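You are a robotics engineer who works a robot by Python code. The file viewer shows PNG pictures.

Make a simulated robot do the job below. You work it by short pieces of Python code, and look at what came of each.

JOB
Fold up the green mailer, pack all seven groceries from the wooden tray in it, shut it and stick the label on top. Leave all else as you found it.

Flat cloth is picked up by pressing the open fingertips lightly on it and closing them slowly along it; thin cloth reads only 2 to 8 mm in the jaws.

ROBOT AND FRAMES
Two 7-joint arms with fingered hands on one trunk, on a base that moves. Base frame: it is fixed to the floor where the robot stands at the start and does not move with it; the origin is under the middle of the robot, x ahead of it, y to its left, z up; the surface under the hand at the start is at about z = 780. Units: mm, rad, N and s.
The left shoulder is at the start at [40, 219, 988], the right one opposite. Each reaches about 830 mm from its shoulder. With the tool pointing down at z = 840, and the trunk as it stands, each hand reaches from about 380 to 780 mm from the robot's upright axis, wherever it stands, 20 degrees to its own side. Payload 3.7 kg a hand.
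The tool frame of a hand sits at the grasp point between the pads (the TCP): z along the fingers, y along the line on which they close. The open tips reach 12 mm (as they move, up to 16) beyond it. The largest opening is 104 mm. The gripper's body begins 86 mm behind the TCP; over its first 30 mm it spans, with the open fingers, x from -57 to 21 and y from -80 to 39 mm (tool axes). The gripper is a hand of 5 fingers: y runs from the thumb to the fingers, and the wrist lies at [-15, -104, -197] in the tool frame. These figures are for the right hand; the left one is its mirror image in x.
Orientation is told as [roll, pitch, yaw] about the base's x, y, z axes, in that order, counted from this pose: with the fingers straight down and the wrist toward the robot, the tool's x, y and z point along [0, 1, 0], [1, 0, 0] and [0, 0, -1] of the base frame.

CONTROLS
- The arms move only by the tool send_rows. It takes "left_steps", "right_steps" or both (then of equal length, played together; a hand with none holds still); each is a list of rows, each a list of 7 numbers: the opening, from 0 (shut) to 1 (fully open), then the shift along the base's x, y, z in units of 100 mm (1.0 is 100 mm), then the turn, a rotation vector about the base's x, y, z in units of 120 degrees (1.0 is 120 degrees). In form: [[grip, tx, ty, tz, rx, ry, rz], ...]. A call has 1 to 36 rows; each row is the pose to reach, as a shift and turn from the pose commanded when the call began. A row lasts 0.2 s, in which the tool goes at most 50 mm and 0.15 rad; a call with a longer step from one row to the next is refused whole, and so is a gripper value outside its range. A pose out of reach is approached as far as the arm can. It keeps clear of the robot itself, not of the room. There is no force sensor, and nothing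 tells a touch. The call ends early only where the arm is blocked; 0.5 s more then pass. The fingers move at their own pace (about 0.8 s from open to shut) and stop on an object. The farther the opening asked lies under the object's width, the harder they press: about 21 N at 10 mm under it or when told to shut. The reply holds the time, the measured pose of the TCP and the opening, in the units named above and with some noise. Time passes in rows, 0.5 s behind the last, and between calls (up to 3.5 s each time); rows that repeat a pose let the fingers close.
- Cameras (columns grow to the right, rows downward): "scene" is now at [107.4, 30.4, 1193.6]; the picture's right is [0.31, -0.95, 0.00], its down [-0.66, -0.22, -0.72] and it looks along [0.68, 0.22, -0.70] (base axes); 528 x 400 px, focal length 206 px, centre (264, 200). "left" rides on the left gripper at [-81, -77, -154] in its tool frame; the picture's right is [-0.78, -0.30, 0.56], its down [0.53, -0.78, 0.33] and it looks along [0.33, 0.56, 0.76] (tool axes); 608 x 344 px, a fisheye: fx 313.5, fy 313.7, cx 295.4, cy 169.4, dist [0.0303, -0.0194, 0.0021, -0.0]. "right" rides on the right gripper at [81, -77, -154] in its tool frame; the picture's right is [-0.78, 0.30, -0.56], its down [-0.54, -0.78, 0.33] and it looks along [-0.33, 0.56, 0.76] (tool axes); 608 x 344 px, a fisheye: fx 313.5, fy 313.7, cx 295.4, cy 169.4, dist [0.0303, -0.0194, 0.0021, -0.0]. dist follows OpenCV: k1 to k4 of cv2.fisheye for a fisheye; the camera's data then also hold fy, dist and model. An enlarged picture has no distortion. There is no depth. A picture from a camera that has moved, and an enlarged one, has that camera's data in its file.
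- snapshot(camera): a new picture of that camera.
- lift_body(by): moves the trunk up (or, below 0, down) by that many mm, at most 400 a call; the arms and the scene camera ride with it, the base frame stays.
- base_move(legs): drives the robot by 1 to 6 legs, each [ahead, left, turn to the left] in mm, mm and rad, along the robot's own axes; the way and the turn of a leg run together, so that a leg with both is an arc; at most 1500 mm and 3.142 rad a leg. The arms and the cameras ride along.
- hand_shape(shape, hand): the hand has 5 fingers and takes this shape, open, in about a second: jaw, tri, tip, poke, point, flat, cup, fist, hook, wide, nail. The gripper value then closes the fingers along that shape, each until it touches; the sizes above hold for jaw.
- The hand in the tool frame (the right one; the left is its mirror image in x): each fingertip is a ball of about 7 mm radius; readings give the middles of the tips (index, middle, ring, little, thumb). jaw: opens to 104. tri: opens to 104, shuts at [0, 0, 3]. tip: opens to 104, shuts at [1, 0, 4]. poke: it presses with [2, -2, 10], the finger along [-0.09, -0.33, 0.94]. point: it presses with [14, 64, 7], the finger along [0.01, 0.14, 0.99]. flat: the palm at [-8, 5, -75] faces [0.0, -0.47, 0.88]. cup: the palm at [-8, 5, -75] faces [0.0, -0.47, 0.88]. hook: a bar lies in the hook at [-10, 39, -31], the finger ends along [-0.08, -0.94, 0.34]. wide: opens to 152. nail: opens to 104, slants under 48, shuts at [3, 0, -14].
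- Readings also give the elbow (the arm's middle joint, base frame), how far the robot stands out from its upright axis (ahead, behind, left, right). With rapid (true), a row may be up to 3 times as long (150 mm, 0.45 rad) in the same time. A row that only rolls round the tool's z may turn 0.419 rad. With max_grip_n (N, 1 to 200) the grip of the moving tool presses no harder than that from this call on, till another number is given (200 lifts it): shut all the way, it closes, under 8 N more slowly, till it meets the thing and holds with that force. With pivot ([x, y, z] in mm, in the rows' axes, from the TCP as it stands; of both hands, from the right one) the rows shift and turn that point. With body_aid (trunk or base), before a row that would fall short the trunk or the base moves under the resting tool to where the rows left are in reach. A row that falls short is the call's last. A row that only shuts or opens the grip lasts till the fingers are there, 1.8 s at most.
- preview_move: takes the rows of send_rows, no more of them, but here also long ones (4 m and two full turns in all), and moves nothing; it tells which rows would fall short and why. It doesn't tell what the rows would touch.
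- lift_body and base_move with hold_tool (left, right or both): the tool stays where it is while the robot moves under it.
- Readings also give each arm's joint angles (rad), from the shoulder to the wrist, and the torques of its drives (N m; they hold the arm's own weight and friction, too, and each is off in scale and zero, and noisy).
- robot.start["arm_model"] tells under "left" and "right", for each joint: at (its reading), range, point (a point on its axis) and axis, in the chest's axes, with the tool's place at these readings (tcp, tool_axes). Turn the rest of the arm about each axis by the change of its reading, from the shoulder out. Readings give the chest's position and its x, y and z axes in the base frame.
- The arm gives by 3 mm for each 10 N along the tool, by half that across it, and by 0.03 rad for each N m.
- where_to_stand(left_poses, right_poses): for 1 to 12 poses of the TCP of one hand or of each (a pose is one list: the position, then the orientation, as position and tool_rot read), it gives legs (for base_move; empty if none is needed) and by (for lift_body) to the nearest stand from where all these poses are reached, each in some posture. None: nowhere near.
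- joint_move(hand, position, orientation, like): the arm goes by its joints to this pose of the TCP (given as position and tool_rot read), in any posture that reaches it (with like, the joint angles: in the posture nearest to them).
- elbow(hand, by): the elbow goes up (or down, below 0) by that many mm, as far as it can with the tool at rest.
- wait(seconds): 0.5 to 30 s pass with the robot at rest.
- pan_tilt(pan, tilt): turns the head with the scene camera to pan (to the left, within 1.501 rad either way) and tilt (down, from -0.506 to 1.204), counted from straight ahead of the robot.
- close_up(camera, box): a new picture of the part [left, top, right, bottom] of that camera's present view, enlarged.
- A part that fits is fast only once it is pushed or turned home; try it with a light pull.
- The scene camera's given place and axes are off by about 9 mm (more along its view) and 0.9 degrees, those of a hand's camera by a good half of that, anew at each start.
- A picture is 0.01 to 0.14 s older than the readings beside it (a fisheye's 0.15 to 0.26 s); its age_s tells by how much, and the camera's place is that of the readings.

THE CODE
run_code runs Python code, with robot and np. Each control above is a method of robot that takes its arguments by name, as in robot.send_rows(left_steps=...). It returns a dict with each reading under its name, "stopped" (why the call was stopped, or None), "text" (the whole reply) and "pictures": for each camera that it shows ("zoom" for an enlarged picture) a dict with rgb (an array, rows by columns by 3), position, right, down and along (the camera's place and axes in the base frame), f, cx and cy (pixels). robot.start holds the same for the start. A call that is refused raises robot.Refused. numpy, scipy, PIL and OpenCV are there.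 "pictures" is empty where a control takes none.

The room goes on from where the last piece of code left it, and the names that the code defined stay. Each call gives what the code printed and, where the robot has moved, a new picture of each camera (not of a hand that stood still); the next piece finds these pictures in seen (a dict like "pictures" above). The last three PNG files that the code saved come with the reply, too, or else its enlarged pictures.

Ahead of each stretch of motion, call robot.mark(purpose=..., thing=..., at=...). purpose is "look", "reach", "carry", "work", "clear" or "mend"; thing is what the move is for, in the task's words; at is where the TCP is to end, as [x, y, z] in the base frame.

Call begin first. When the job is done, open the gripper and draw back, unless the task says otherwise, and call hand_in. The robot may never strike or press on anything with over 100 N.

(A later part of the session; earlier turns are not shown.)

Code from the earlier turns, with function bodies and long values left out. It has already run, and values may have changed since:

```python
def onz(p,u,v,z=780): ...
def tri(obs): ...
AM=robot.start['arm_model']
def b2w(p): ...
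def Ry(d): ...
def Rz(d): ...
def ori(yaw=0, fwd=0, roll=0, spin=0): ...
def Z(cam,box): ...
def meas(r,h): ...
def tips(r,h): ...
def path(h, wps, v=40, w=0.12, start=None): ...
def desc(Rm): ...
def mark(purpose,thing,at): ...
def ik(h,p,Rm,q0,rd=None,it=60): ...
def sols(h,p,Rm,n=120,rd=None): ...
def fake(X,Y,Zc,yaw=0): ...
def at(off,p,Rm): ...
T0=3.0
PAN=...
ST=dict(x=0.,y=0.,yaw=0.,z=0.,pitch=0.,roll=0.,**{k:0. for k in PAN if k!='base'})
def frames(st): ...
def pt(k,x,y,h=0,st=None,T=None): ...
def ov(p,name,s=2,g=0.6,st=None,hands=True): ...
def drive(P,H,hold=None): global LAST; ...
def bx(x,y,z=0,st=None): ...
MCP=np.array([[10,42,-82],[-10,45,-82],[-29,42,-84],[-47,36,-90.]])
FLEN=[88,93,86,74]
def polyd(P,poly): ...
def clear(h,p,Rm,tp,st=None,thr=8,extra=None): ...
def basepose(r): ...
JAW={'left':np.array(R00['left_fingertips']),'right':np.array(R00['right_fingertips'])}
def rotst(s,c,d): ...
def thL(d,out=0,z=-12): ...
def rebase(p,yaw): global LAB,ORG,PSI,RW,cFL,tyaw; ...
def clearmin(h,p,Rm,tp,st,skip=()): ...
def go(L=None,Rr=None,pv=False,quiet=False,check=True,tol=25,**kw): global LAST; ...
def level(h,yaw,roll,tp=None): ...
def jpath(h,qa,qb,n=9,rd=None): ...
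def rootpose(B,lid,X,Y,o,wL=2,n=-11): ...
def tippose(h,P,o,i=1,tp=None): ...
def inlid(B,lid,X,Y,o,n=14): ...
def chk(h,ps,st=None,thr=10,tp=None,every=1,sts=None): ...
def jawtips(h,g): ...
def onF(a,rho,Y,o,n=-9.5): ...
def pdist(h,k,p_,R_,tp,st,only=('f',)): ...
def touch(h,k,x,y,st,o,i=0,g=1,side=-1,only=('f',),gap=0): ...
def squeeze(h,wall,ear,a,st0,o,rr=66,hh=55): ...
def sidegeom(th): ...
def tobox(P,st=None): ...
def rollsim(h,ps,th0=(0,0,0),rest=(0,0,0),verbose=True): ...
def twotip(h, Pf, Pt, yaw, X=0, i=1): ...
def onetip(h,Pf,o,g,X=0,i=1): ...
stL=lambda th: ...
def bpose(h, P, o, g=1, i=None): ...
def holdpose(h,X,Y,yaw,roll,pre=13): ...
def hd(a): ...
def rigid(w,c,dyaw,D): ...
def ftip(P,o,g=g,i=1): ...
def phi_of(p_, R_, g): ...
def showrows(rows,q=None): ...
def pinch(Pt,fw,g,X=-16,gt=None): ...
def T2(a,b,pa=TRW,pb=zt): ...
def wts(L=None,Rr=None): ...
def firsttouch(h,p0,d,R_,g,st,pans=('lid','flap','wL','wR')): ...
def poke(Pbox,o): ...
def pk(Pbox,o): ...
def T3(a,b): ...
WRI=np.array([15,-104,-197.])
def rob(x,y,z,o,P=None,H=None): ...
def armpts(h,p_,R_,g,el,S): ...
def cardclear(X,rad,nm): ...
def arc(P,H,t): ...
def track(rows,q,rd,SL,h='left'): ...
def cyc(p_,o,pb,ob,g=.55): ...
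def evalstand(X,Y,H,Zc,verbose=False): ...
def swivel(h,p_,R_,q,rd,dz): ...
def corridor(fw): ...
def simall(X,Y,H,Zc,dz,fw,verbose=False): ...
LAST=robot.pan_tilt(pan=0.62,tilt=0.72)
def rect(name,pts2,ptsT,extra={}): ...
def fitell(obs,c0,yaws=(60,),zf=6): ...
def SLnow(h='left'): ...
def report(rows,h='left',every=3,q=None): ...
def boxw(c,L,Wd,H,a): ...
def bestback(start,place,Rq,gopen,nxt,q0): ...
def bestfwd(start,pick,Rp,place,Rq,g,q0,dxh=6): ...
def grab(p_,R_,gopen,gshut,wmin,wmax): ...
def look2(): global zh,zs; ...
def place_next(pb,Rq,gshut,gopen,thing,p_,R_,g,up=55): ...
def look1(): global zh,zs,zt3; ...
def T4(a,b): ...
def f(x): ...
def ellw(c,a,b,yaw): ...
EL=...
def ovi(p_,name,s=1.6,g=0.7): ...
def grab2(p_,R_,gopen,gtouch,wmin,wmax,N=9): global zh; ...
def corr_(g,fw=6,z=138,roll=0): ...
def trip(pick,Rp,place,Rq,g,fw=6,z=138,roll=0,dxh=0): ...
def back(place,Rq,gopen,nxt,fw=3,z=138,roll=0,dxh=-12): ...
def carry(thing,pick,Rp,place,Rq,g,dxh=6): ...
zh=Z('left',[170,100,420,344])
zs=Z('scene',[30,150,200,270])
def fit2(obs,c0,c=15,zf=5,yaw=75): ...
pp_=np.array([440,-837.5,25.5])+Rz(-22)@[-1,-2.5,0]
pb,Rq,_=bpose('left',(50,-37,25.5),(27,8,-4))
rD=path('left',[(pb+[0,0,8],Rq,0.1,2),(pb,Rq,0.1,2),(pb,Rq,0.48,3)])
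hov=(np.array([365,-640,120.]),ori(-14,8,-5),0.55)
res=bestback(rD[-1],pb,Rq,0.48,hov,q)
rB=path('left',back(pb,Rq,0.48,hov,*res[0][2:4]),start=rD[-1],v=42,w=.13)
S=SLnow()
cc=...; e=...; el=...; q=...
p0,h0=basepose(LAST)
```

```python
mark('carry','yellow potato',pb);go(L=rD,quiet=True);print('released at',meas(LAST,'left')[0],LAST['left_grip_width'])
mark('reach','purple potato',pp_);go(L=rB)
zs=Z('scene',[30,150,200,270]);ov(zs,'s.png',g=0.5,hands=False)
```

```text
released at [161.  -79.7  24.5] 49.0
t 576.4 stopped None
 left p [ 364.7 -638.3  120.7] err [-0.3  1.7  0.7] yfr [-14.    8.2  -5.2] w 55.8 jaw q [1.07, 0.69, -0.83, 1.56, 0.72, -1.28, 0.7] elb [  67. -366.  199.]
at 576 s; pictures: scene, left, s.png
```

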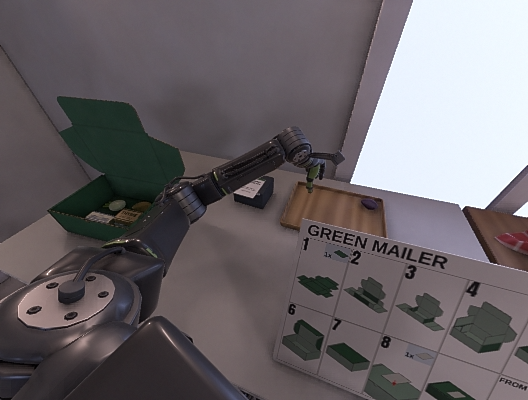

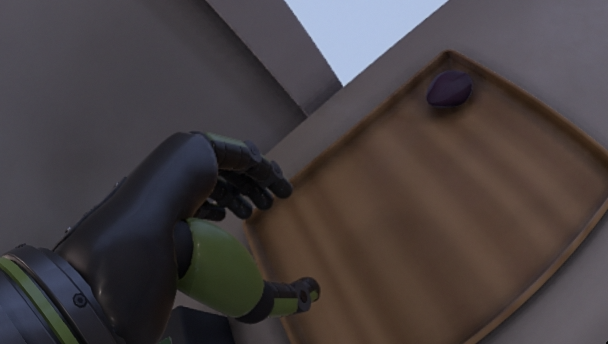

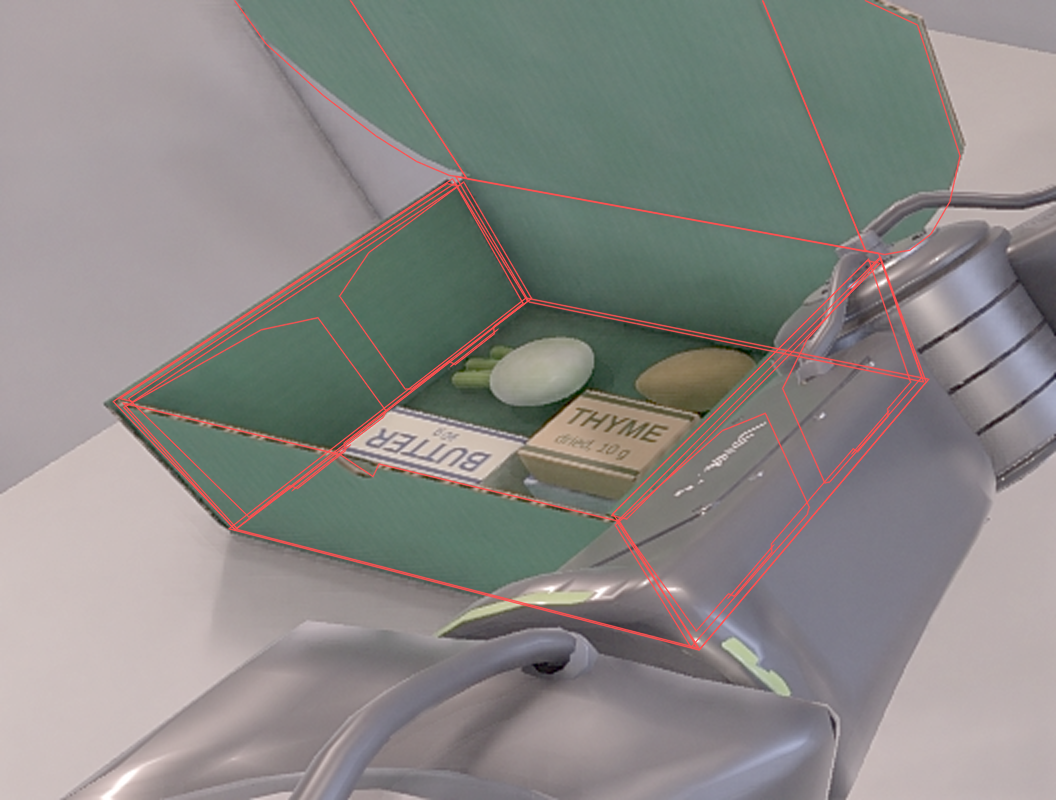

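```python
r=drive((-302,-665),-27);print(r['text'][:300])
zh=Z('left',[200,60,480,340]);EL={'pur':((440,-837.5,20),30,18,76)};ovi(zh,'h.png',s=1.5,g=0.5)
```

```text
leg [-2.498783993097304, 19.200531129525906, -0.1895177049004109]
(array([-301.8, -667.3,    0. ]), np.float64(-26.97551114308682))
t 577.6 stopped None
 left p [ 365.4 -748.7  120.8] err [-0.8  1.9  0.8] yfr [-24.7   8.1  -5. ] w 55.8 jaw q [1.07, 0.69, -0.83, 1.56, 0.72, -1.28, 0.7] elb [ 124. -422.  199.]
 right p [ -341.8 -1256.1    54.5] err [ 0.   3.2 -0.5] yfr [-42.8  38.    0. ] w 0.0 poke q [1.51, 2.48, -2.21, 2.15, 1.35, 0.32, -0.12] elb [-674. -956.  314.]
time: 577.6
left_position: [708.7, -471.4, 900.8]
left_tool_rot: [-0.088, -0.141, -0.604]
left_grip_width: 55.8
left_shape: jaw
left_fingertips: [[-5.6, 34.7, 4.1], [11.3, 36.0, 4.0], [28.3, 36.0, 0.4], [43.0, 37.7, -12.2], [-0.2, -36.6, 3.0]]
left_joint angles: [1.07, 0.688, -0.827, 1.562, 0.724, -
at 578 s; pictures: scene, right, left, h.png
```

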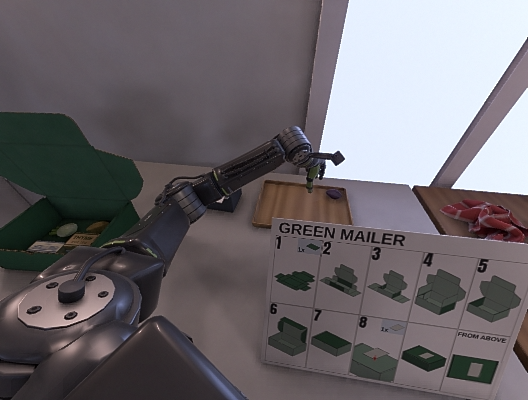

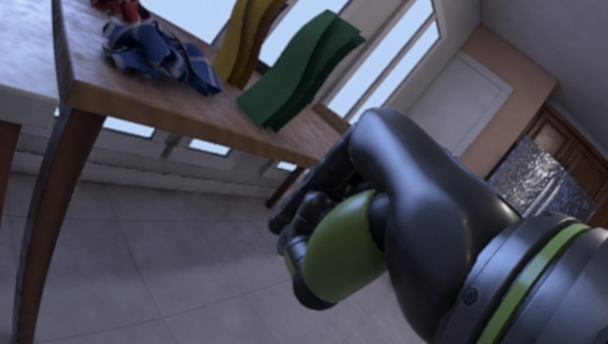

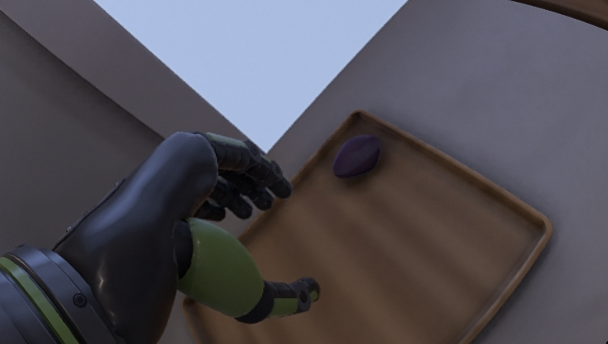

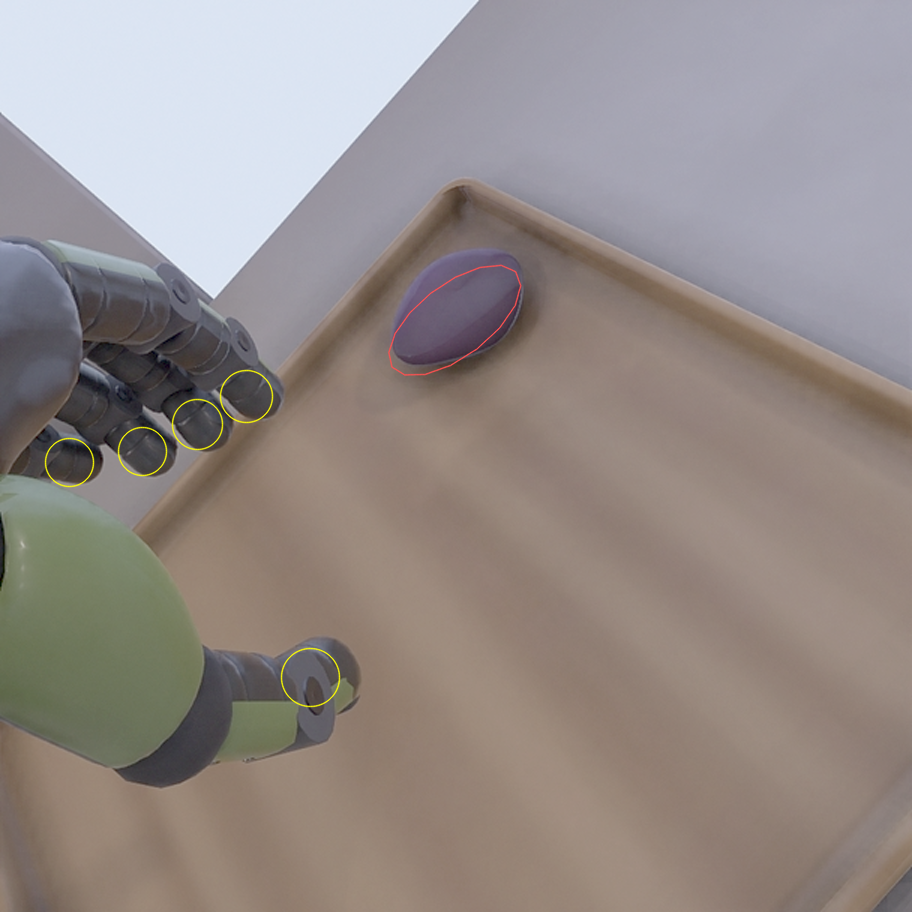

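```python
c=onz(zh,458/1.5,307/1.5,20);print(c)
Rp=ori(-19,9,-6);pp_=np.array([440.,-840,25.5])
rows=path('left',[(pp_+[-8,6,42],Rp,0.58)],v=35)
S=SLnow();q=LAST['left_joint angles'];cc=(999,'')
for w in rows+path('left',[(pp_,Rp,0.58)],start=rows[-1]): q,e,el=ik('left',w[0],w[1],q);cc=min(cc,cardclear(*armpts('left',w[0],w[1],w[2],el,S)))
print(cc,e)
assert cc[0]>30
go(L=rows);zh0=zh
zh=Z('left',[160,110,390,340]);ovi(zh,'h.png',s=1.4,g=0.5)
```

```text
[ 442.1 -842.9   20. ]
(46, 'upper') 4.920449289055469e-05
t 579.0 stopped None
 left p [ 431.  -831.3   68.8] err [-1.   2.7  1.3] yfr [-18.9   9.1  -5.8] w 58.7 jaw q [1.16, 0.35, -0.89, 1.0, 0.54, -1.06, 0.71] elb [ 128. -534.  201.]
at 579 s; pictures: scene, left, h.png
```

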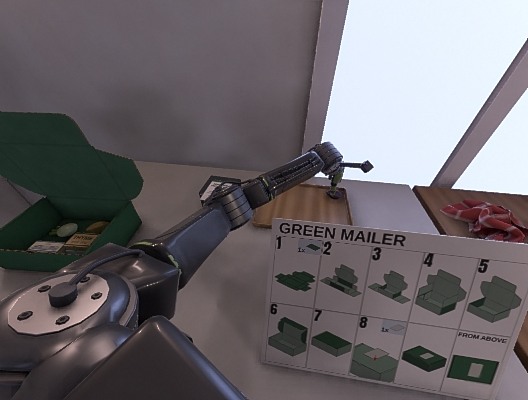

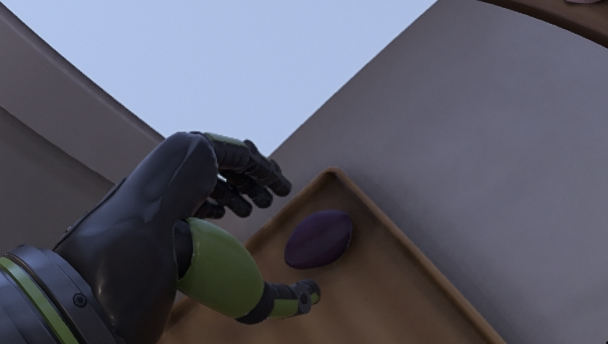

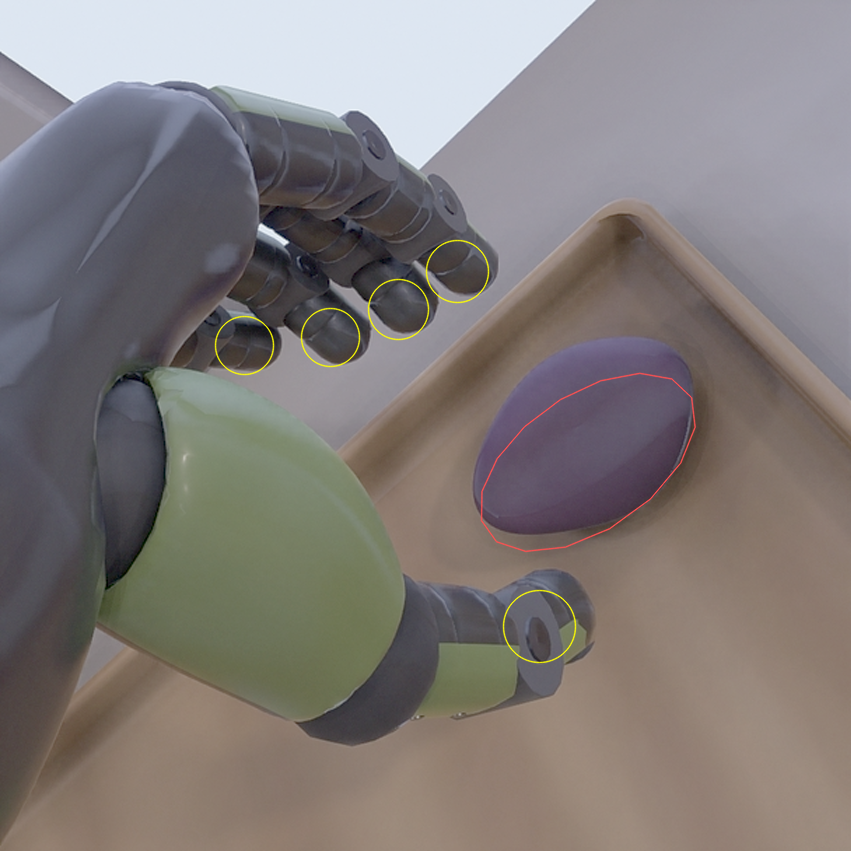

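```python
print(onz(zh,583/1.4,436/1.4,20),onz(zh,575/1.4,436/1.4,20))
try: print(tri([(zh,583/1.4,436/1.4),(zh0,458/1.5,307/1.5)]))
except Exception as e: print(e)
print([onz(zh,u/1.4,v/1.4,20).round().tolist() for u,v in [(482,520),(690,370),(520,380),(655,495),(600,338),(540,534)]])
print([onz(zh,u/1.4,v/1.4,19).round().tolist() for u,v in [(625,215),(450,365),(800,385)]])
print((jawtips('left',0.58)@Rp.T+pp_).round(1))
```

```text
[ 445.  -840.9   20. ] [ 446.6 -839.4   20. ]
(array([ 441.2, -841.9,   23.3]), [1.4, 1.4])
[[447.0, -809.0, 20.0], [438.0, -871.0, 20.0], [470.0, -836.0, 20.0], [421.0, -846.0, 20.0], [463.0, -859.0, 20.0], [433.0, -819.0, 20.0]]
[[488.0, -886.0, 19.0], [492.0, -823.0, 19.0], [417.0, -886.0, 19.0]]
[[ 472.9 -857.    28.4]
 [ 479.1 -841.9   26.3]
 [ 484.  -825.7   29. ]
 [ 487.  -809.4   43. ]
 [ 404.8 -828.7   16.9]]
at 579 s; pictures: none, as the robot has not moved
```

```python
Rp=ori(-17,8,-5);pp_=np.array([442.5,-844.5,25.0])
print(np.linalg.norm(pp_+Rp@WRI-SLnow()))
mark('reach','purple potato',pp_)
grab2(pp_,Rp,0.56,0.42,25,40)
```

```text
581.3877266741312
(35, 'upper') 0.0
t 583.4 stopped None
 left p [ 441.4 -839.4   38.6] err [-1.1  5.1  1.6] yfr [-17.    8.   -5.2] w 33.1 jaw q [1.16, 0.26, -0.9, 0.82, 0.51, -0.98, 0.7] elb [ 121. -561.  200.]
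[[463.5, -852.4, 38.8], [469.9, -836.3, 37.0], [466.9, -817.9, 38.3], [471.9, -804.0, 49.5], [419.0, -833.3, 32.3]]
at 583 s; pictures: scene, left, h.png
```

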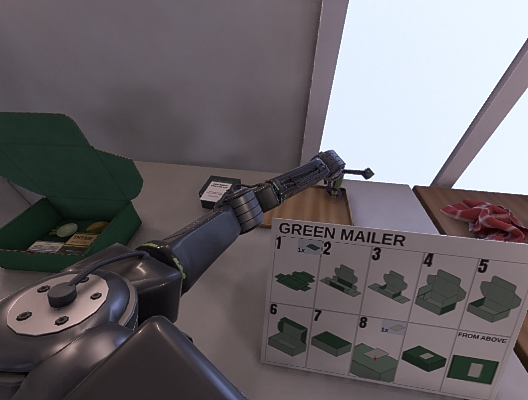

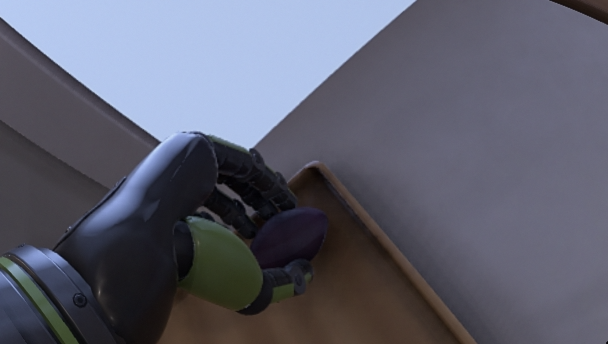

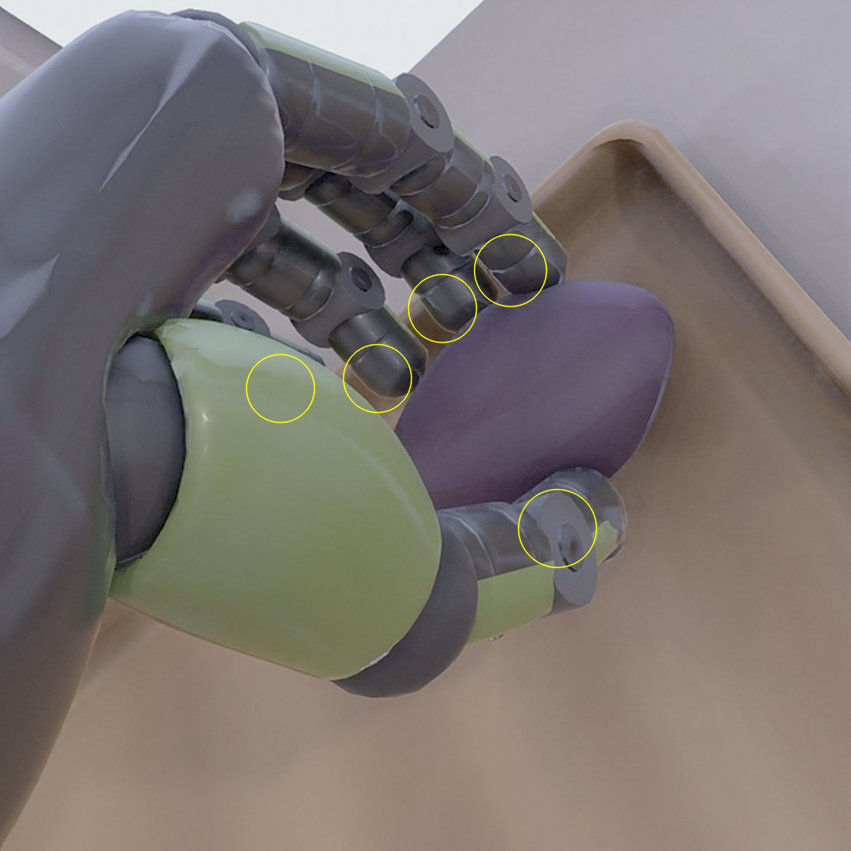

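```python
print(np.array(AM['left']['range']).round(2).tolist(),np.array(AM['right']['range']).round(2).tolist())
print({k:v for k,v in LAST.items() if 'stand' in k or 'out' in k})
```

```text
[[-1.15, 2.97], [-0.4, 2.57], [-2.57, 2.57], [0.03, 2.51], [-2.86, 2.86], [-2.01, 2.01], [-3.0, 3.0]] [[-1.15, 2.97], [-0.4, 2.57], [-2.57, 2.57], [0.03, 2.51], [-2.86, 2.86], [-2.01, 2.01], [-3.0, 3.0]]
{"left joints allow a turn about the tool's z of": [0.698, -0.698], 'stands out': [797.0, 386.0, 363.0, 596.0]}
at 583 s; pictures: none, as the robot has not moved
```

```python
def arcf(P0,H0,P,H,t):
    d=(Rz(H0).T@np.array([P[0]-P0[0],P[1]-P0[1],0]))[:2];th=np.radians(H-H0)
    Vf=lambda a:np.eye(2) if abs(a)<1e-4 else np.array([[np.sin(a),-(1-np.cos(a))],[1-np.cos(a),np.sin(a)]])/a
    leg=np.linalg.solve(Vf(th),d);return np.array(P0[:2])+Rz(H0)[:2,:2]@(Vf(th*t)@leg*t),H0+np.degrees(th*t)
def boxclear(X,rad,nm,st=None):
    T=frames(st or ST);best=(1e9,'')
    for k,v in PAN.items():
        Ti=np.linalg.inv(T[k]);d=polyd(X@Ti[:3,:3].T+Ti[:3,3],v[3])-rad;i=d.argmin()
        if d[i]<best[0]: best=(round(float(d[i])),k+':'+nm[i])
    return best
def ridesim(arms,P0,H0,P,H,n=8):
    # arms: {h:(p,R,g,el,S)} at the start
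    for t in np.linspace(0,1,n+1):
        Pt,Ht=arcf(P0,H0,P,H,t);Rr_=Rz(Ht-H0);f=lambda x:np.array([*Pt,0])+Rr_@(x-[P0[0],P0[1],0]);o=[Pt.round().tolist(),round(Ht)]
        for h,(p_,R_,g,el,S) in arms.items():
            A=armpts(h,f(p_),Rr_@R_,g,f(el),f(S));o+=[h[0],f(p_).round().tolist(),cardclear(*A),boxclear(*A)]
        print(*o)
p0,h0=basepose(LAST)
pr,Rr1=rob(470,300,160,(14,8,-4));print(pr)
rL=path('left',[(pp_+[-4,6,40],Rp,0.1),(pp_+[-45,60,95],ori(-16,8,-5),0.1),(pr,Rr1,0.1)],v=42)
S=SLnow();q=LAST['left_joint angles'];cc=(999,'')
for w in rL: q,e,el=ik('left',w[0],w[1],q);cc=min(cc,cardclear(*armpts('left',w[0],w[1],0.3,el,S)))
print(cc,e,q.round(2),el,len(rL))
pR,RR=meas(LAST,'right')
ridesim({'left':(pr,Rr1,0.3,el,S),'right':(pR,RR,0.2,b2w(LAST['right_elbow']),SLnow('right'))},p0,h0,(-400,-345),0)
```

```text
[ 253.9 -612.5  160. ]
(44, 'upper') 0.00014241804048947156 [ 0.8  1.1 -0.6  2.2  0.8 -1.6  1.1] [  67.  -294.5  224.1] 10
[-301.0, -667.0] -27 l [254.0, -612.0, 160.0] (69, 'cam') (94, 'wR:upper') r [-343.0, -1256.0, 56.0] (306, 'f0_8') (751, 'RO:upper')
[-305.0, -625.0] -24 l [246.0, -538.0, 160.0] (77, 'cam') (70, 'RB:upper') r [-312.0, -1215.0, 56.0] (256, 'f0_8') (715, 'RO:upper')
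[-311.0, -583.0] -20 l [233.0, -463.0, 160.0] (117, 'cam') (69, 'RB:upper') r [-284.0, -1173.0, 55.0] (209, 'f0_8') (679, 'RO:upper')
[-320.0, -541.0] -17 l [217.0, -390.0, 160.0] (171, 'cam') (70, 'wR:palm') r [-258.0, -1128.0, 56.0] (166, 'f0_8') (645, 'RO:upper')
[-332.0, -500.0] -13 l [195.0, -318.0, 160.0] (231, 'cam') (-1, 'wR:f3_1') r [-235.0, -1083.0, 55.0] (132, 'f0_8') (613, 'RO:upper')
[-345.0, -460.0] -10 l [170.0, -247.0, 160.0] (292, 'cam') (-1, 'wR:f1_3') r [-215.0, -1036.0, 55.0] (112, 'f0_8') (583, 'RO:upper')
[-361.0, -421.0] -7 l [141.0, -178.0, 160.0] (355, 'cam') (25, 'lid:f1_3') r [-197.0, -988.0, 56.0] (96, 'f0_8') (555, 'RO:upper')
[-379.0, -382.0] -3 l [107.0, -110.0, 160.0] (418, 'cam') (55, 'lid:f1_3') r [-182.0, -939.0, 56.0] (83, 'f0_8') (531, 'RO:upper')
[-400.0, -345.0] 0 l [70.0, -45.0, 160.0] (481, 'cam') (63, 'F:th10') r [-170.0, -889.0, 56.0] (73, 'f0_8') (510, 'RO:upper')
at 583 s; pictures: none, as the robot has not moved
```

```python
pr,Rr1=rob(425,325,155,(12,4,-4));print(pr)
rL=path('left',[(pp_+[-4,6,40],Rp,0.1),(pp_+[-45,60,95],ori(-16,8,-5),0.1),(pr,Rr1,0.1)],v=42)
S=SLnow();q=LAST['left_joint angles'];cc=(999,'')
for w in rL: q,e,el=ik('left',w[0],w[1],q);cc=min(cc,cardclear(*armpts('left',w[0],w[1],0.3,el,S)))
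print(cc,e,q.round(2),el,len(rL),np.linalg.norm(pr+Rr1@WRI-S))
ridesim({'left':(pr,Rr1,0.3,el,S),'right':(pR,RR,0.2,b2w(LAST['right_elbow']),SLnow('right'))},p0,h0,(-405,-375),0,n=10)
go(L=rL,pv=True)
rd=fake(-405,-375,308,0);pb,Rq,_=bpose('left',(57,14,26),(25,8,-4))
for w in path('left',[(pb+[0,0,100],Rq,0.1),(pb,Rq,0.1)],start=[*rob(425,325,155,(12,4,-4),(-405,-375),0),0.1]):
    q,e,el=ik('left',w[0],w[1],q,rd);print(w[0].round(),q.round(2),round(e,3),el.round())
```

```text
[ 225.1 -569.8  155. ]
(44, 'upper') 0.0006039408380027028 [ 0.7  1.4 -0.5  2.3  1.  -1.4  1. ] [  27.9 -244.6  263.8] 11 287.7387783704586
[-301.0, -667.0] -27 l [225.0, -570.0, 155.0] (58, 'cam') (112, 'RB:upper') r [-343.0, -1256.0, 56.0] (306, 'f0_8') (751, 'RO:upper')
[-305.0, -636.0] -24 l [216.0, -514.0, 155.0] (81, 'cam') (108, 'RB:upper') r [-319.0, -1226.0, 56.0] (269, 'f0_8') (725, 'RO:upper')
[-311.0, -605.0] -22 l [204.0, -459.0, 155.0] (118, 'cam') (115, 'F:upper') r [-297.0, -1196.0, 56.0] (233, 'f0_8') (699, 'RO:upper')
[-318.0, -575.0] -19 l [190.0, -405.0, 155.0] (160, 'cam') (85, 'wR:palm') r [-276.0, -1164.0, 55.0] (198, 'f0_8') (674, 'RO:upper')
[-326.0, -544.0] -16 l [173.0, -351.0, 155.0] (206, 'cam') (35, 'wR:f3_0') r [-257.0, -1131.0, 56.0] (166, 'f0_8') (650, 'RO:upper')
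[-336.0, -515.0] -13 l [153.0, -298.0, 155.0] (252, 'cam') (19, 'wR:f2_0') r [-239.0, -1098.0, 55.0] (139, 'f0_8') (627, 'RO:upper')
[-347.0, -486.0] -11 l [131.0, -246.0, 155.0] (299, 'cam') (33, 'wR:f1_2') r [-223.0, -1063.0, 56.0] (119, 'f0_8') (605, 'RO:upper')
[-360.0, -457.0] -8 l [107.0, -195.0, 155.0] (347, 'cam') (47, 'RB:th10') r [-209.0, -1028.0, 56.0] (107, 'f0_8') (584, 'RO:upper')
[-373.0, -429.0] -5 l [80.0, -145.0, 155.0] (394, 'cam') (60, 'F:th10') r [-196.0, -992.0, 56.0] (95, 'f0_8') (565, 'RO:upper')
[-389.0, -402.0] -3 l [51.0, -97.0, 155.0] (442, 'cam') (51, 'F:th10') r [-185.0, -956.0, 55.0] (86, 'f0_8') (548, 'RO:upper')
[-405.0, -375.0] 0 l [20.0, -50.0, 155.0] (489, 'cam') (53, 'F:th10') r [-175.0, -919.0, 56.0] (78, 'f0_8') (533, 'RO:upper')
11 rows every row is in reach

[ 56. -45. 148.] [ 0.8  1.2 -0.5  2.2  0.9 -1.5  1. ] 0.0 [-269.  135.  231.]
[ 93. -40. 140.] [ 0.8  1.1 -0.6  2.1  0.8 -1.6  1. ] 0.0 [-240.  118.  213.]
[129. -35. 133.] [ 0.9  1.  -0.6  1.9  0.7 -1.6  1. ] 0.0 [-213.   99.  201.]
[166. -31. 126.] [ 0.9  0.9 -0.7  1.8  0.6 -1.6  1.1] 0.0 [-188.   79.  194.]
[166. -31.  93.] [ 0.8  0.9 -0.7  1.8  0.5 -1.5  1.1] 0.0 [-197.   80.  182.]
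[166. -31.  59.] [ 0.8  0.9 -0.7  1.8  0.5 -1.4  1.1] 0.0 [-205.   79.  170.]
[166. -31.  26.] [ 0.7  0.9 -0.7  1.7  0.4 -1.4  1.1] 0.0 [-212.   77.  159.]
at 583 s; pictures: scene
```

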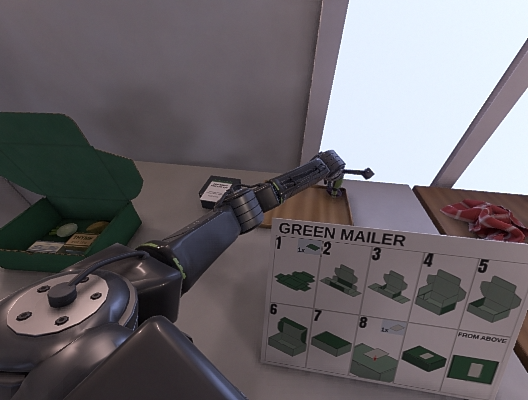

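```python
ridesim({'left':(pr,Rr1,0.3,b2w(LAST['left_elbow'])*0+[27.9,-244.6,263.8],S),'right':(pR,RR,0.2,b2w(LAST['right_elbow']),SLnow('right'))},p0,h0,(-455,-320),-9,n=10)
```

```text
[-301.0, -667.0] -27 l [225.0, -570.0, 155.0] (58, 'cam') (112, 'RB:upper') r [-343.0, -1256.0, 56.0] (306, 'f0_8') (751, 'RO:upper')
[-311.0, -630.0] -25 l [211.0, -517.0, 155.0] (77, 'cam') (108, 'RB:upper') r [-335.0, -1220.0, 55.0] (277, 'f0_8') (724, 'RO:upper')
[-323.0, -594.0] -23 l [196.0, -464.0, 155.0] (113, 'cam') (114, 'F:upper') r [-328.0, -1185.0, 56.0] (252, 'f0_8') (699, 'RO:upper')
[-336.0, -558.0] -22 l [179.0, -412.0, 155.0] (156, 'cam') (94, 'wR:palm') r [-322.0, -1149.0, 55.0] (230, 'f0_8') (674, 'RO:upper')
[-349.0, -522.0] -20 l [160.0, -360.0, 155.0] (202, 'cam') (49, 'wR:f3_0') r [-318.0, -1112.0, 56.0] (214, 'f0_8') (652, 'RO:upper')
[-364.0, -487.0] -18 l [140.0, -309.0, 155.0] (249, 'cam') (33, 'wR:f3_0') r [-314.0, -1076.0, 56.0] (204, 'f0_8') (631, 'RO:upper')
[-380.0, -453.0] -16 l [118.0, -259.0, 155.0] (297, 'cam') (46, 'wR:f1_2') r [-312.0, -1039.0, 56.0] (201, 'f0_8') (613, 'RO:upper')
[-397.0, -419.0] -14 l [95.0, -210.0, 155.0] (345, 'cam') (48, 'RB:th10') r [-310.0, -1003.0, 55.0] (199, 'f0_8') (596, 'RO:upper')
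[-416.0, -385.0] -13 l [70.0, -161.0, 155.0] (394, 'cam') (53, 'RB:f0_8') r [-310.0, -966.0, 56.0] (199, 'f0_8') (582, 'RO:upper')
[-435.0, -352.0] -11 l [44.0, -113.0, 155.0] (442, 'cam') (50, 'F:th10') r [-311.0, -930.0, 56.0] (200, 'f0_8') (571, 'RO:upper')
[-455.0, -320.0] -9 l [16.0, -65.0, 155.0] (491, 'cam') (54, 'F:th10') r [-313.0, -893.0, 56.0] (202, 'f0_8') (562, 'RO:upper')
at 583 s; pictures: none, as the robot has not moved
```

```python
pr,Rr1=rob(420,325,162,(12,4,-4))
pb,Rq,_=bpose('left',(57,14,26),(25,8,-4))
rL=path('left',[(pp_+[-4,6,40],Rp,0.1),(pp_+[-45,60,95],ori(-16,8,-5),0.1),(pr,Rr1,0.1)],v=42)
mark('carry','purple potato',pb);go(L=rL)
w=LAST['left_grip_width'];assert 28<w<38
A=armpts('left',*meas(LAST,'left'),0.3,b2w(LAST['left_elbow']),SLnow());print(cardclear(*A))
r=drive((-460,-320),-9)
```

```text
t 586.3 stopped None
 left p [ 221.3 -565.5  161.7] err [ 0.7  2.  -0.3] yfr [-15.    3.9  -3.9] w 31.9 jaw q [0.74, 1.4, -0.51, 2.31, 1.04, -1.41, 1.05] elb [  25. -237.  274.]
(61, 'cam')
leg [-258.4331817098872, 280.9530650398359, 0.31351233967268743]
(array([-470.1, -326.3,    0. ]), np.float64(-8.812459444364768))
t 589.1 stopped None
 left p [ -4.3 -66.  162.7] err [0.1 4.4 0.7] yfr [ 3.1  4.1 -4.1] w 31.9 jaw q [0.73, 1.4, -0.51, 2.31, 1.04, -1.4, 1.05] elb [-293.  183.  274.]
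 right p [-324.9 -899.5   55.9] err [-1.6  3.5  0.9] yfr [-24.8  38.1  -0.1] w 0.0 poke q [1.51, 2.47, -2.21, 2.15, 1.35, 0.33, -0.13] elb [-731. -720.  318.]
at 589 s; pictures: scene, right, left
```

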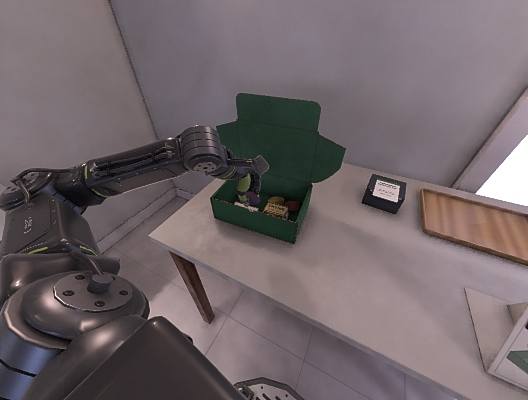

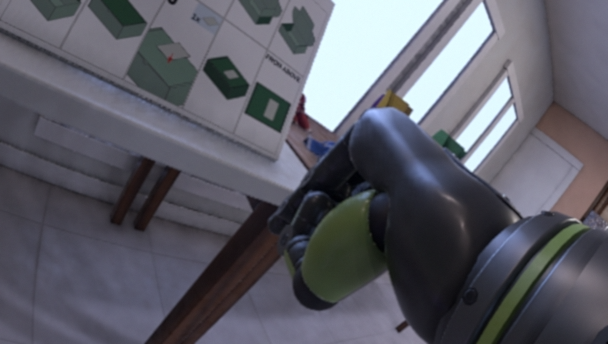

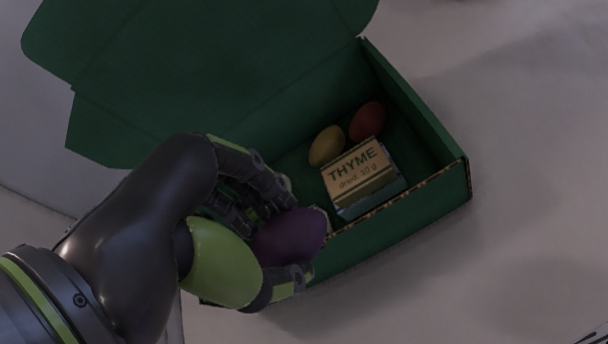

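```python
zh=Z('left',[180,20,500,340]);ov(zh,'h.png',s=1.6,g=0.5)
zs=Z('scene',[190,80,370,255]);ov(zs,'s.png',g=0.5,hands=False)
```

```text
at 589 s; pictures: h.png, s.png
```

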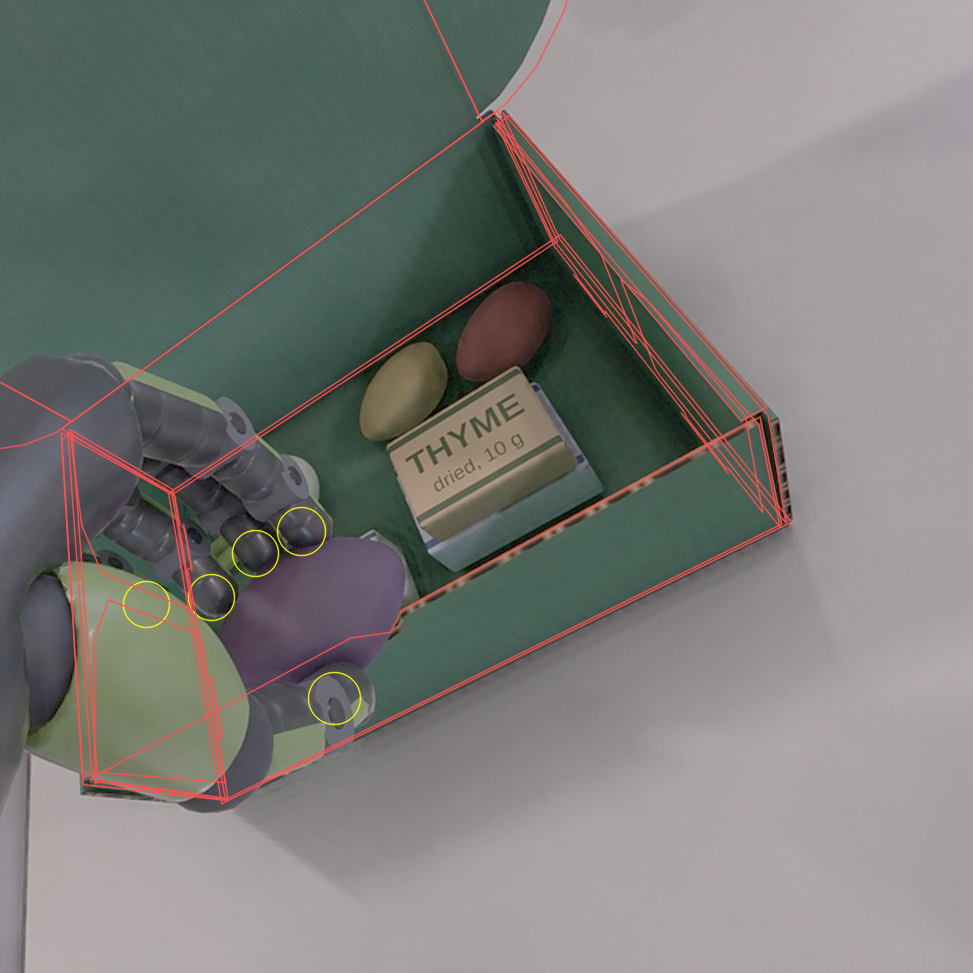

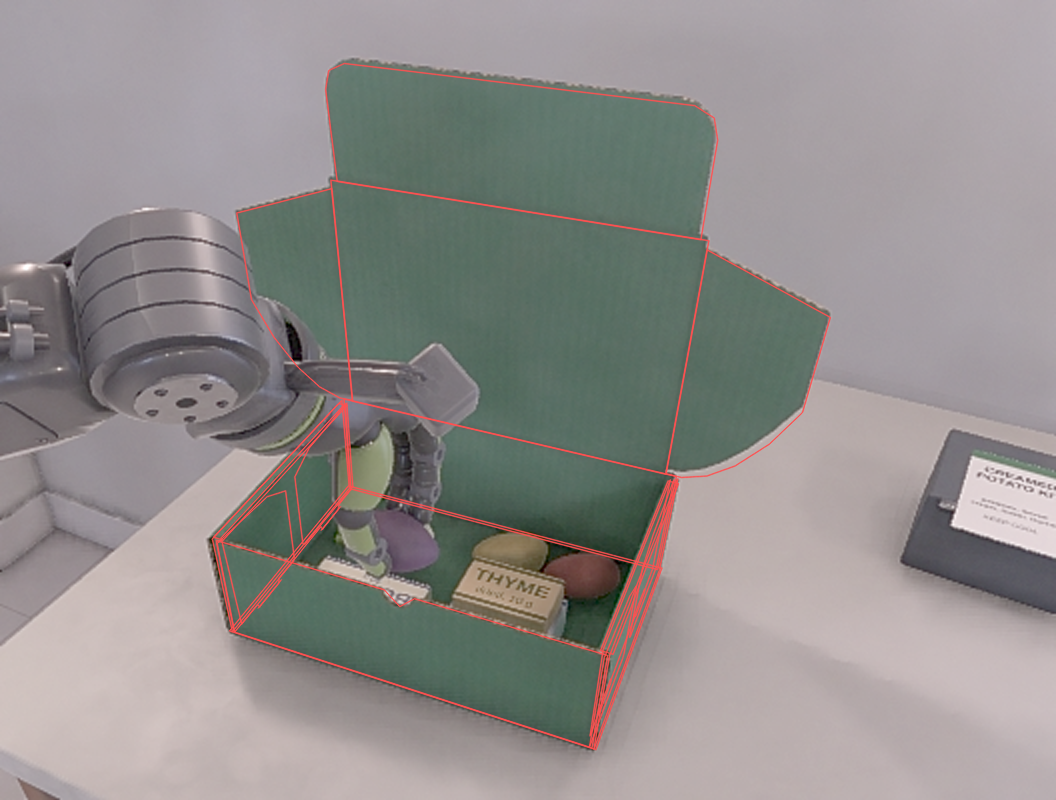

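```python
for nm,z,L_ in [('red',22,[(462,370),(470,315),(525,282),(550,315),(520,368)]),('yel',22,[(365,432),(372,375),(425,343),(446,380),(415,420)])]:
    print(nm,[tobox(onz(zh,u/1.6,v/1.6,z)).round().tolist() for u,v in L_])
print('fen',tobox(onz(zh,312/1.6,468/1.6,24)).round())
for P,o in [((55,14,26),(25,8,-4)),((55,14,26),(25,4,-4)),((55,12,26),(35,6,-4)),((52,12,26),(15,4,-4))]:
    pb,Rq,_=bpose('left',P,o);print(P,o,clear('left',pb,Rq,jawtips('left',0.46),thr=12),tobox(jawtips('left',0.46)@Rq.T+pb).round().tolist())
```

```text
red [[39.0, -63.0, 22.0], [68.0, -81.0, 22.0], [66.0, -113.0, 22.0], [38.0, -114.0, 22.0], [20.0, -88.0, 22.0]]
yel [[38.0, -3.0, 22.0], [70.0, -19.0, 22.0], [68.0, -53.0, 22.0], [39.0, -54.0, 22.0], [27.0, -30.0, 22.0]]
fen [35. 32. 24.]
(55, 14, 26) (25, 8, -4) ['base:th10=8', 'B:f0_4=-1', 'B:f1_4=-1', 'lid:f0_2=1', 'lid:f1_2=3', 'table:th10=11'] [[85.0, 22.0, 27.0], [79.0, 37.0, 26.0], [71.0, 52.0, 29.0], [63.0, 66.0, 43.0], [27.0, 1.0, 19.0]]
(55, 14, 26) (25, 4, -4) ['base:th10=10', 'B:f0_3=-4', 'B:f1_4=-4', 'B:f2_4=11', 'lid:f0_1=-3', 'lid:f1_1=0', 'lid:palm=8'] [[85.0, 22.0, 25.0], [79.0, 37.0, 23.0], [72.0, 52.0, 27.0], [64.0, 66.0, 41.0], [27.0, 0.0, 21.0]]
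(55, 12, 26) (35, 6, -4) ['base:th10=9', 'B:f0_4=0', 'B:f1_4=3', 'lid:f0_2=2', 'lid:f1_2=7', 'table:th10=12'] [[83.0, 25.0, 26.0], [75.0, 39.0, 25.0], [65.0, 52.0, 28.0], [55.0, 65.0, 42.0], [30.0, -6.0, 20.0]]
(52, 12, 26) (15, 4, -4) ['base:th10=10', 'B:f0_3=-3', 'B:f1_3=-6', 'B:f2_3=6', 'lid:f0_1=-1', 'lid:f1_1=-2', 'lid:f2_2=8', 'lid:palm=9'] [[83.0, 14.0, 25.0], [79.0, 30.0, 23.0], [75.0, 47.0, 27.0], [70.0, 62.0, 41.0], [22.0, 4.0, 21.0]]
at 589 s; pictures: none, as the robot has not moved
```

```python
for P,o in [((57,14,34),(45,8,-4)),((57,14,34),(45,10,-8)),((57,14,34),(50,8,-4))]:
    pb,Rq,_=bpose('left',P,o);print(P,o,clear('left',pb,Rq,jawtips('left',0.45),thr=12),tobox(jawtips('left',0.45)@Rq.T+pb).round().tolist())
    q=LAST['left_joint angles']
    for w in path('left',[(pb+[-10,0,100],Rq,0.1),(pb,Rq,0.1)]): q,e,el=ik('left',w[0],w[1],q)
    print(q.round(2),round(e,3),el.round())
print(JAW,MCP,FLEN,T0)
```

```text
(57, 14, 34) (45, 8, -4) ['B:f0_4=3', 'B:f1_4=10', 'lid:f0_2=4'] [[82.0, 31.0, 35.0], [71.0, 43.0, 34.0], [59.0, 55.0, 37.0], [47.0, 65.0, 51.0], [36.0, -8.0, 27.0]]
[ 0.9  0.8 -0.8  1.5  0.3 -1.6  1.5] 0.0 [-175.   59.  171.]
(57, 14, 34) (45, 10, -8) ['B:f0_5=6', 'lid:f0_3=9'] [[82.0, 31.0, 36.0], [71.0, 43.0, 34.0], [59.0, 55.0, 36.0], [45.0, 65.0, 49.0], [36.0, -8.0, 26.0]]
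[ 0.8  0.8 -0.8  1.6  0.2 -1.6  1.6] 0.0 [-185.   67.  165.]
(57, 14, 34) (50, 8, -4) ['B:f0_4=5', 'lid:f0_2=6'] [[81.0, 33.0, 35.0], [69.0, 45.0, 34.0], [56.0, 55.0, 37.0], [42.0, 64.0, 51.0], [38.0, -10.0, 27.0]]
[ 0.9  0.7 -0.8  1.5  0.3 -1.7  1.5] 0.0 [-168.   50.  171.]
{'left': array([[ -5.3,  58. ,   3.1],
       [ 10.6,  59.4,   4. ],
       [ 27.6,  58.8,  -0.9],
       [ 42.3,  57.4, -19.6],
       [  0.2, -59.5,   2.5]]), 'right': array([[  5.6,  58.7,   3.1],
       [-10.6,  59. ,   3.9],
       [-28.1,  59.2,   0. ],
       [-43. ,  57.3, -19.4],
       [ -0.1, -59. ,   2.1]])} [[ 10.  42. -82.]
 [-10.  45. -82.]
 [-29.  42. -84.]
 [-47.  36. -90.]] [88, 93, 86, 74] 3.0
at 589 s; pictures: none, as the robot has not moved
```

```python
def S_(**k): s=dict(ST);s.update(k);return s
def Rb(o,phi=0,st=None):  # orientation in the box frame, turned with the lid by phi
    return Rz((st or ST)['yaw'])@Ry(-phi)@ori(*o)
def rsweep(th,phi,g=None,o=(0,8,75),s=122,d=60,gap=0):
    st=S_(lid=phi,wR=th);P=pt('wR',192.5+s,-133-d,-10.5,st);R_=Rb(o,phi)
    n=Rz(ST['yaw'])@Ry(-phi)@[1,0,0]   # outward normal of the lid
    if g is None:
        back_=pt('lid',192.5+s,0,-10.5-gap,st);best=None
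        for gg in np.linspace(0,1,201):
            tp=jawtips('right',gg);F=at(tp[4],P,R_)+tp[:3]@R_.T;e=abs(((F-back_)@n).min())
            if best is None or e<best[0]: best=(e,gg)
        g=best[1]
    return [at(jawtips('right',g)[4],P,R_),R_,g],st
def lsweep(th,phi,g,o=(0,5,-55),s=138,d=60,rot=0.3,h=-10.5):
    st=S_(lid=phi,wL=th);P=pt('wL',192.5+s,133+d,h,st);R_=Rb(o,ST['lid']+(phi-ST['lid'])*rot)
    return [at(jawtips('left',g)[0],P,R_),R_,g],st
PB=bx(-510,0);rdC=fake(PB[0],PB[1],308,ST['yaw']);SR=bx(-471,-221,308);SL=bx(-471,221,308)
ph0=ST['lid']
q=None
seqR=[rsweep(-4,ph0,1),rsweep(20,ph0,1),rsweep(45,ph0,1),rsweep(70,ph0,1),rsweep(90,ph0,0.9),rsweep(110,ph0,gap=12),rsweep(130,ph0,gap=3),rsweep(152,ph0),rsweep(152,25),rsweep(152,45),rsweep(152,55)]
sl=sols('right',seqR[0][0][0],seqR[0][0][1],60,rdC);sl.sort(key=lambda r:-r[0]);print([(round(a,2),b.round(1).tolist(),tobox(c).round().tolist()) for a,b,c in sl[:60:6]])
q=sl[0][1]
for w,st in seqR:
    q,e,el=ik('right',w[0],w[1],q,rdC);print(st['wR'],round(st['lid']),tobox(w[0]).round(),round(w[2],2),round(np.linalg.norm(w[0]+w[1]@(WRI*np.array([-1,1,1]))-SR)),q.round(1),round(e,3),tobox(el).round(),clear('right',w[0],w[1],jawtips('right',w[2]),st,thr=10,extra=el))
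```

```text
[(np.float64(0.99), [1.0, 0.7, -0.6, 1.2, 1.9, -0.8, 0.4], [-249.0, -407.0, 177.0]), (np.float64(0.36), [1.0, -0.0, 0.7, 1.2, 0.7, -1.5, 0.2], [-192.0, -219.0, 156.0]), (np.float64(0.28), [0.9, 0.6, -0.5, 1.2, -1.3, 0.8, -2.7], [-247.0, -400.0, 170.0]), (np.float64(0.24), [1.8, -0.1, 2.3, 1.2, 2.4, 1.5, 2.4], [-161.0, -205.0, 380.0]), (np.float64(0.21), [1.9, -0.1, 2.4, 1.2, 2.4, 1.5, 2.4], [-162.0, -209.0, 383.0]), (np.float64(0.06), [1.5, 0.9, -1.6, 1.2, -0.1, 0.5, 2.9], [-249.0, -447.0, 285.0]), (np.float64(0.03), [1.2, 0.8, -1.1, 1.2, -0.7, 0.5, -3.0], [-253.0, -440.0, 235.0])]
-4 3 [ 167. -202.  224.] 1 534 [ 1.   0.7 -0.6  1.2  1.9 -0.8  0.4] 0.0 [-249. -407.  177.] ['wR:th8=-4']
20 3 [ 142. -202.  223.] 1 510 [ 0.9  0.7 -0.6  1.3  1.9 -0.7  0.5] 0.0 [-270. -426.  171.] ['wR:th10=-0']
45 3 [ 118. -192.  222.] 1 484 [ 0.8  0.8 -0.6  1.4  1.8 -0.6  0.6] 0.0 [-288. -440.  168.] ['wR:th10=-0']
70 3 [ 100. -172.  221.] 1 462 [ 0.8  0.8 -0.6  1.6  1.7 -0.6  0.7] 0.0 [-298. -448.  169.] ['wR:th10=-0']
90 3 [  89. -151.  221.] 0.9 446 [ 0.8  0.9 -0.7  1.6  1.7 -0.5  0.8] 0.0 [-300. -451.  171.] ['wR:th10=-0']
110 3 [  76. -129.  220.] 0.64 429 [ 0.8  0.9 -0.7  1.7  1.5 -0.5  1. ] 0.0 [-301. -453.  173.] ['wR:th10=-0']
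130 3 [  76. -108.  219.] 0.48 425 [ 0.9  0.8 -0.8  1.7  1.4 -0.4  1.1] 0.0 [-292. -445.  171.] ['lid:f0_8=3', 'lid:f1_8=4', 'lid:f2_8=4', 'lid:f3_8=3', 'wR:f0_6=8', 'wR:f2_7=7', 'wR:f3_8=4', 'wR:th10=-0']
152 3 [ 82. -90. 219.] 0.3 429 [ 0.9  0.8 -0.8  1.7  1.3 -0.5  1.2] 0.0 [-281. -433.  167.] ['lid:f0_8=-0', 'lid:f1_8=0', 'lid:f2_8=1', 'lid:f3_7=-0', 'wR:f0_4=3', 'wR:f2_5=3', 'wR:f3_6=1', 'wR:th10=-0']
152 25 [ 37. -90. 203.] 0.3 401 [ 0.8  0.9 -0.9  1.8  1.2  0.1  0.9] 0.0 [-318. -459.  163.] ['lid:f0_8=-0', 'lid:f1_8=0', 'lid:f2_8=1', 'lid:f3_7=-0', 'wR:f0_4=3', 'wR:f2_5=3', 'wR:f3_6=1', 'wR:th10=-0']
152 45 [  4. -90. 175.] 0.3 416 [ 0.7  0.9 -1.2  1.8  1.   0.5  0.9] 0.0 [-325. -462.  162.] ['lid:f0_8=-0', 'lid:f1_8=0', 'lid:f2_8=1', 'lid:f3_7=-0', 'wR:f0_4=3', 'wR:f2_5=3', 'wR:f3_6=1', 'wR:th10=-0']
152 55 [ -8. -90. 157.] 0.3 436 [ 0.7  0.9 -1.2  1.7  0.9  0.7  0.8] 0.0 [-323. -453.  149.] ['lid:f0_8=-0', 'lid:f1_8=0', 'lid:f2_8=1', 'lid:f3_7=-0', 'wR:f0_4=3', 'wR:f2_5=3', 'wR:f3_6=1', 'wR:th10=-0']
at 589 s; pictures: none, as the robot has not moved
```

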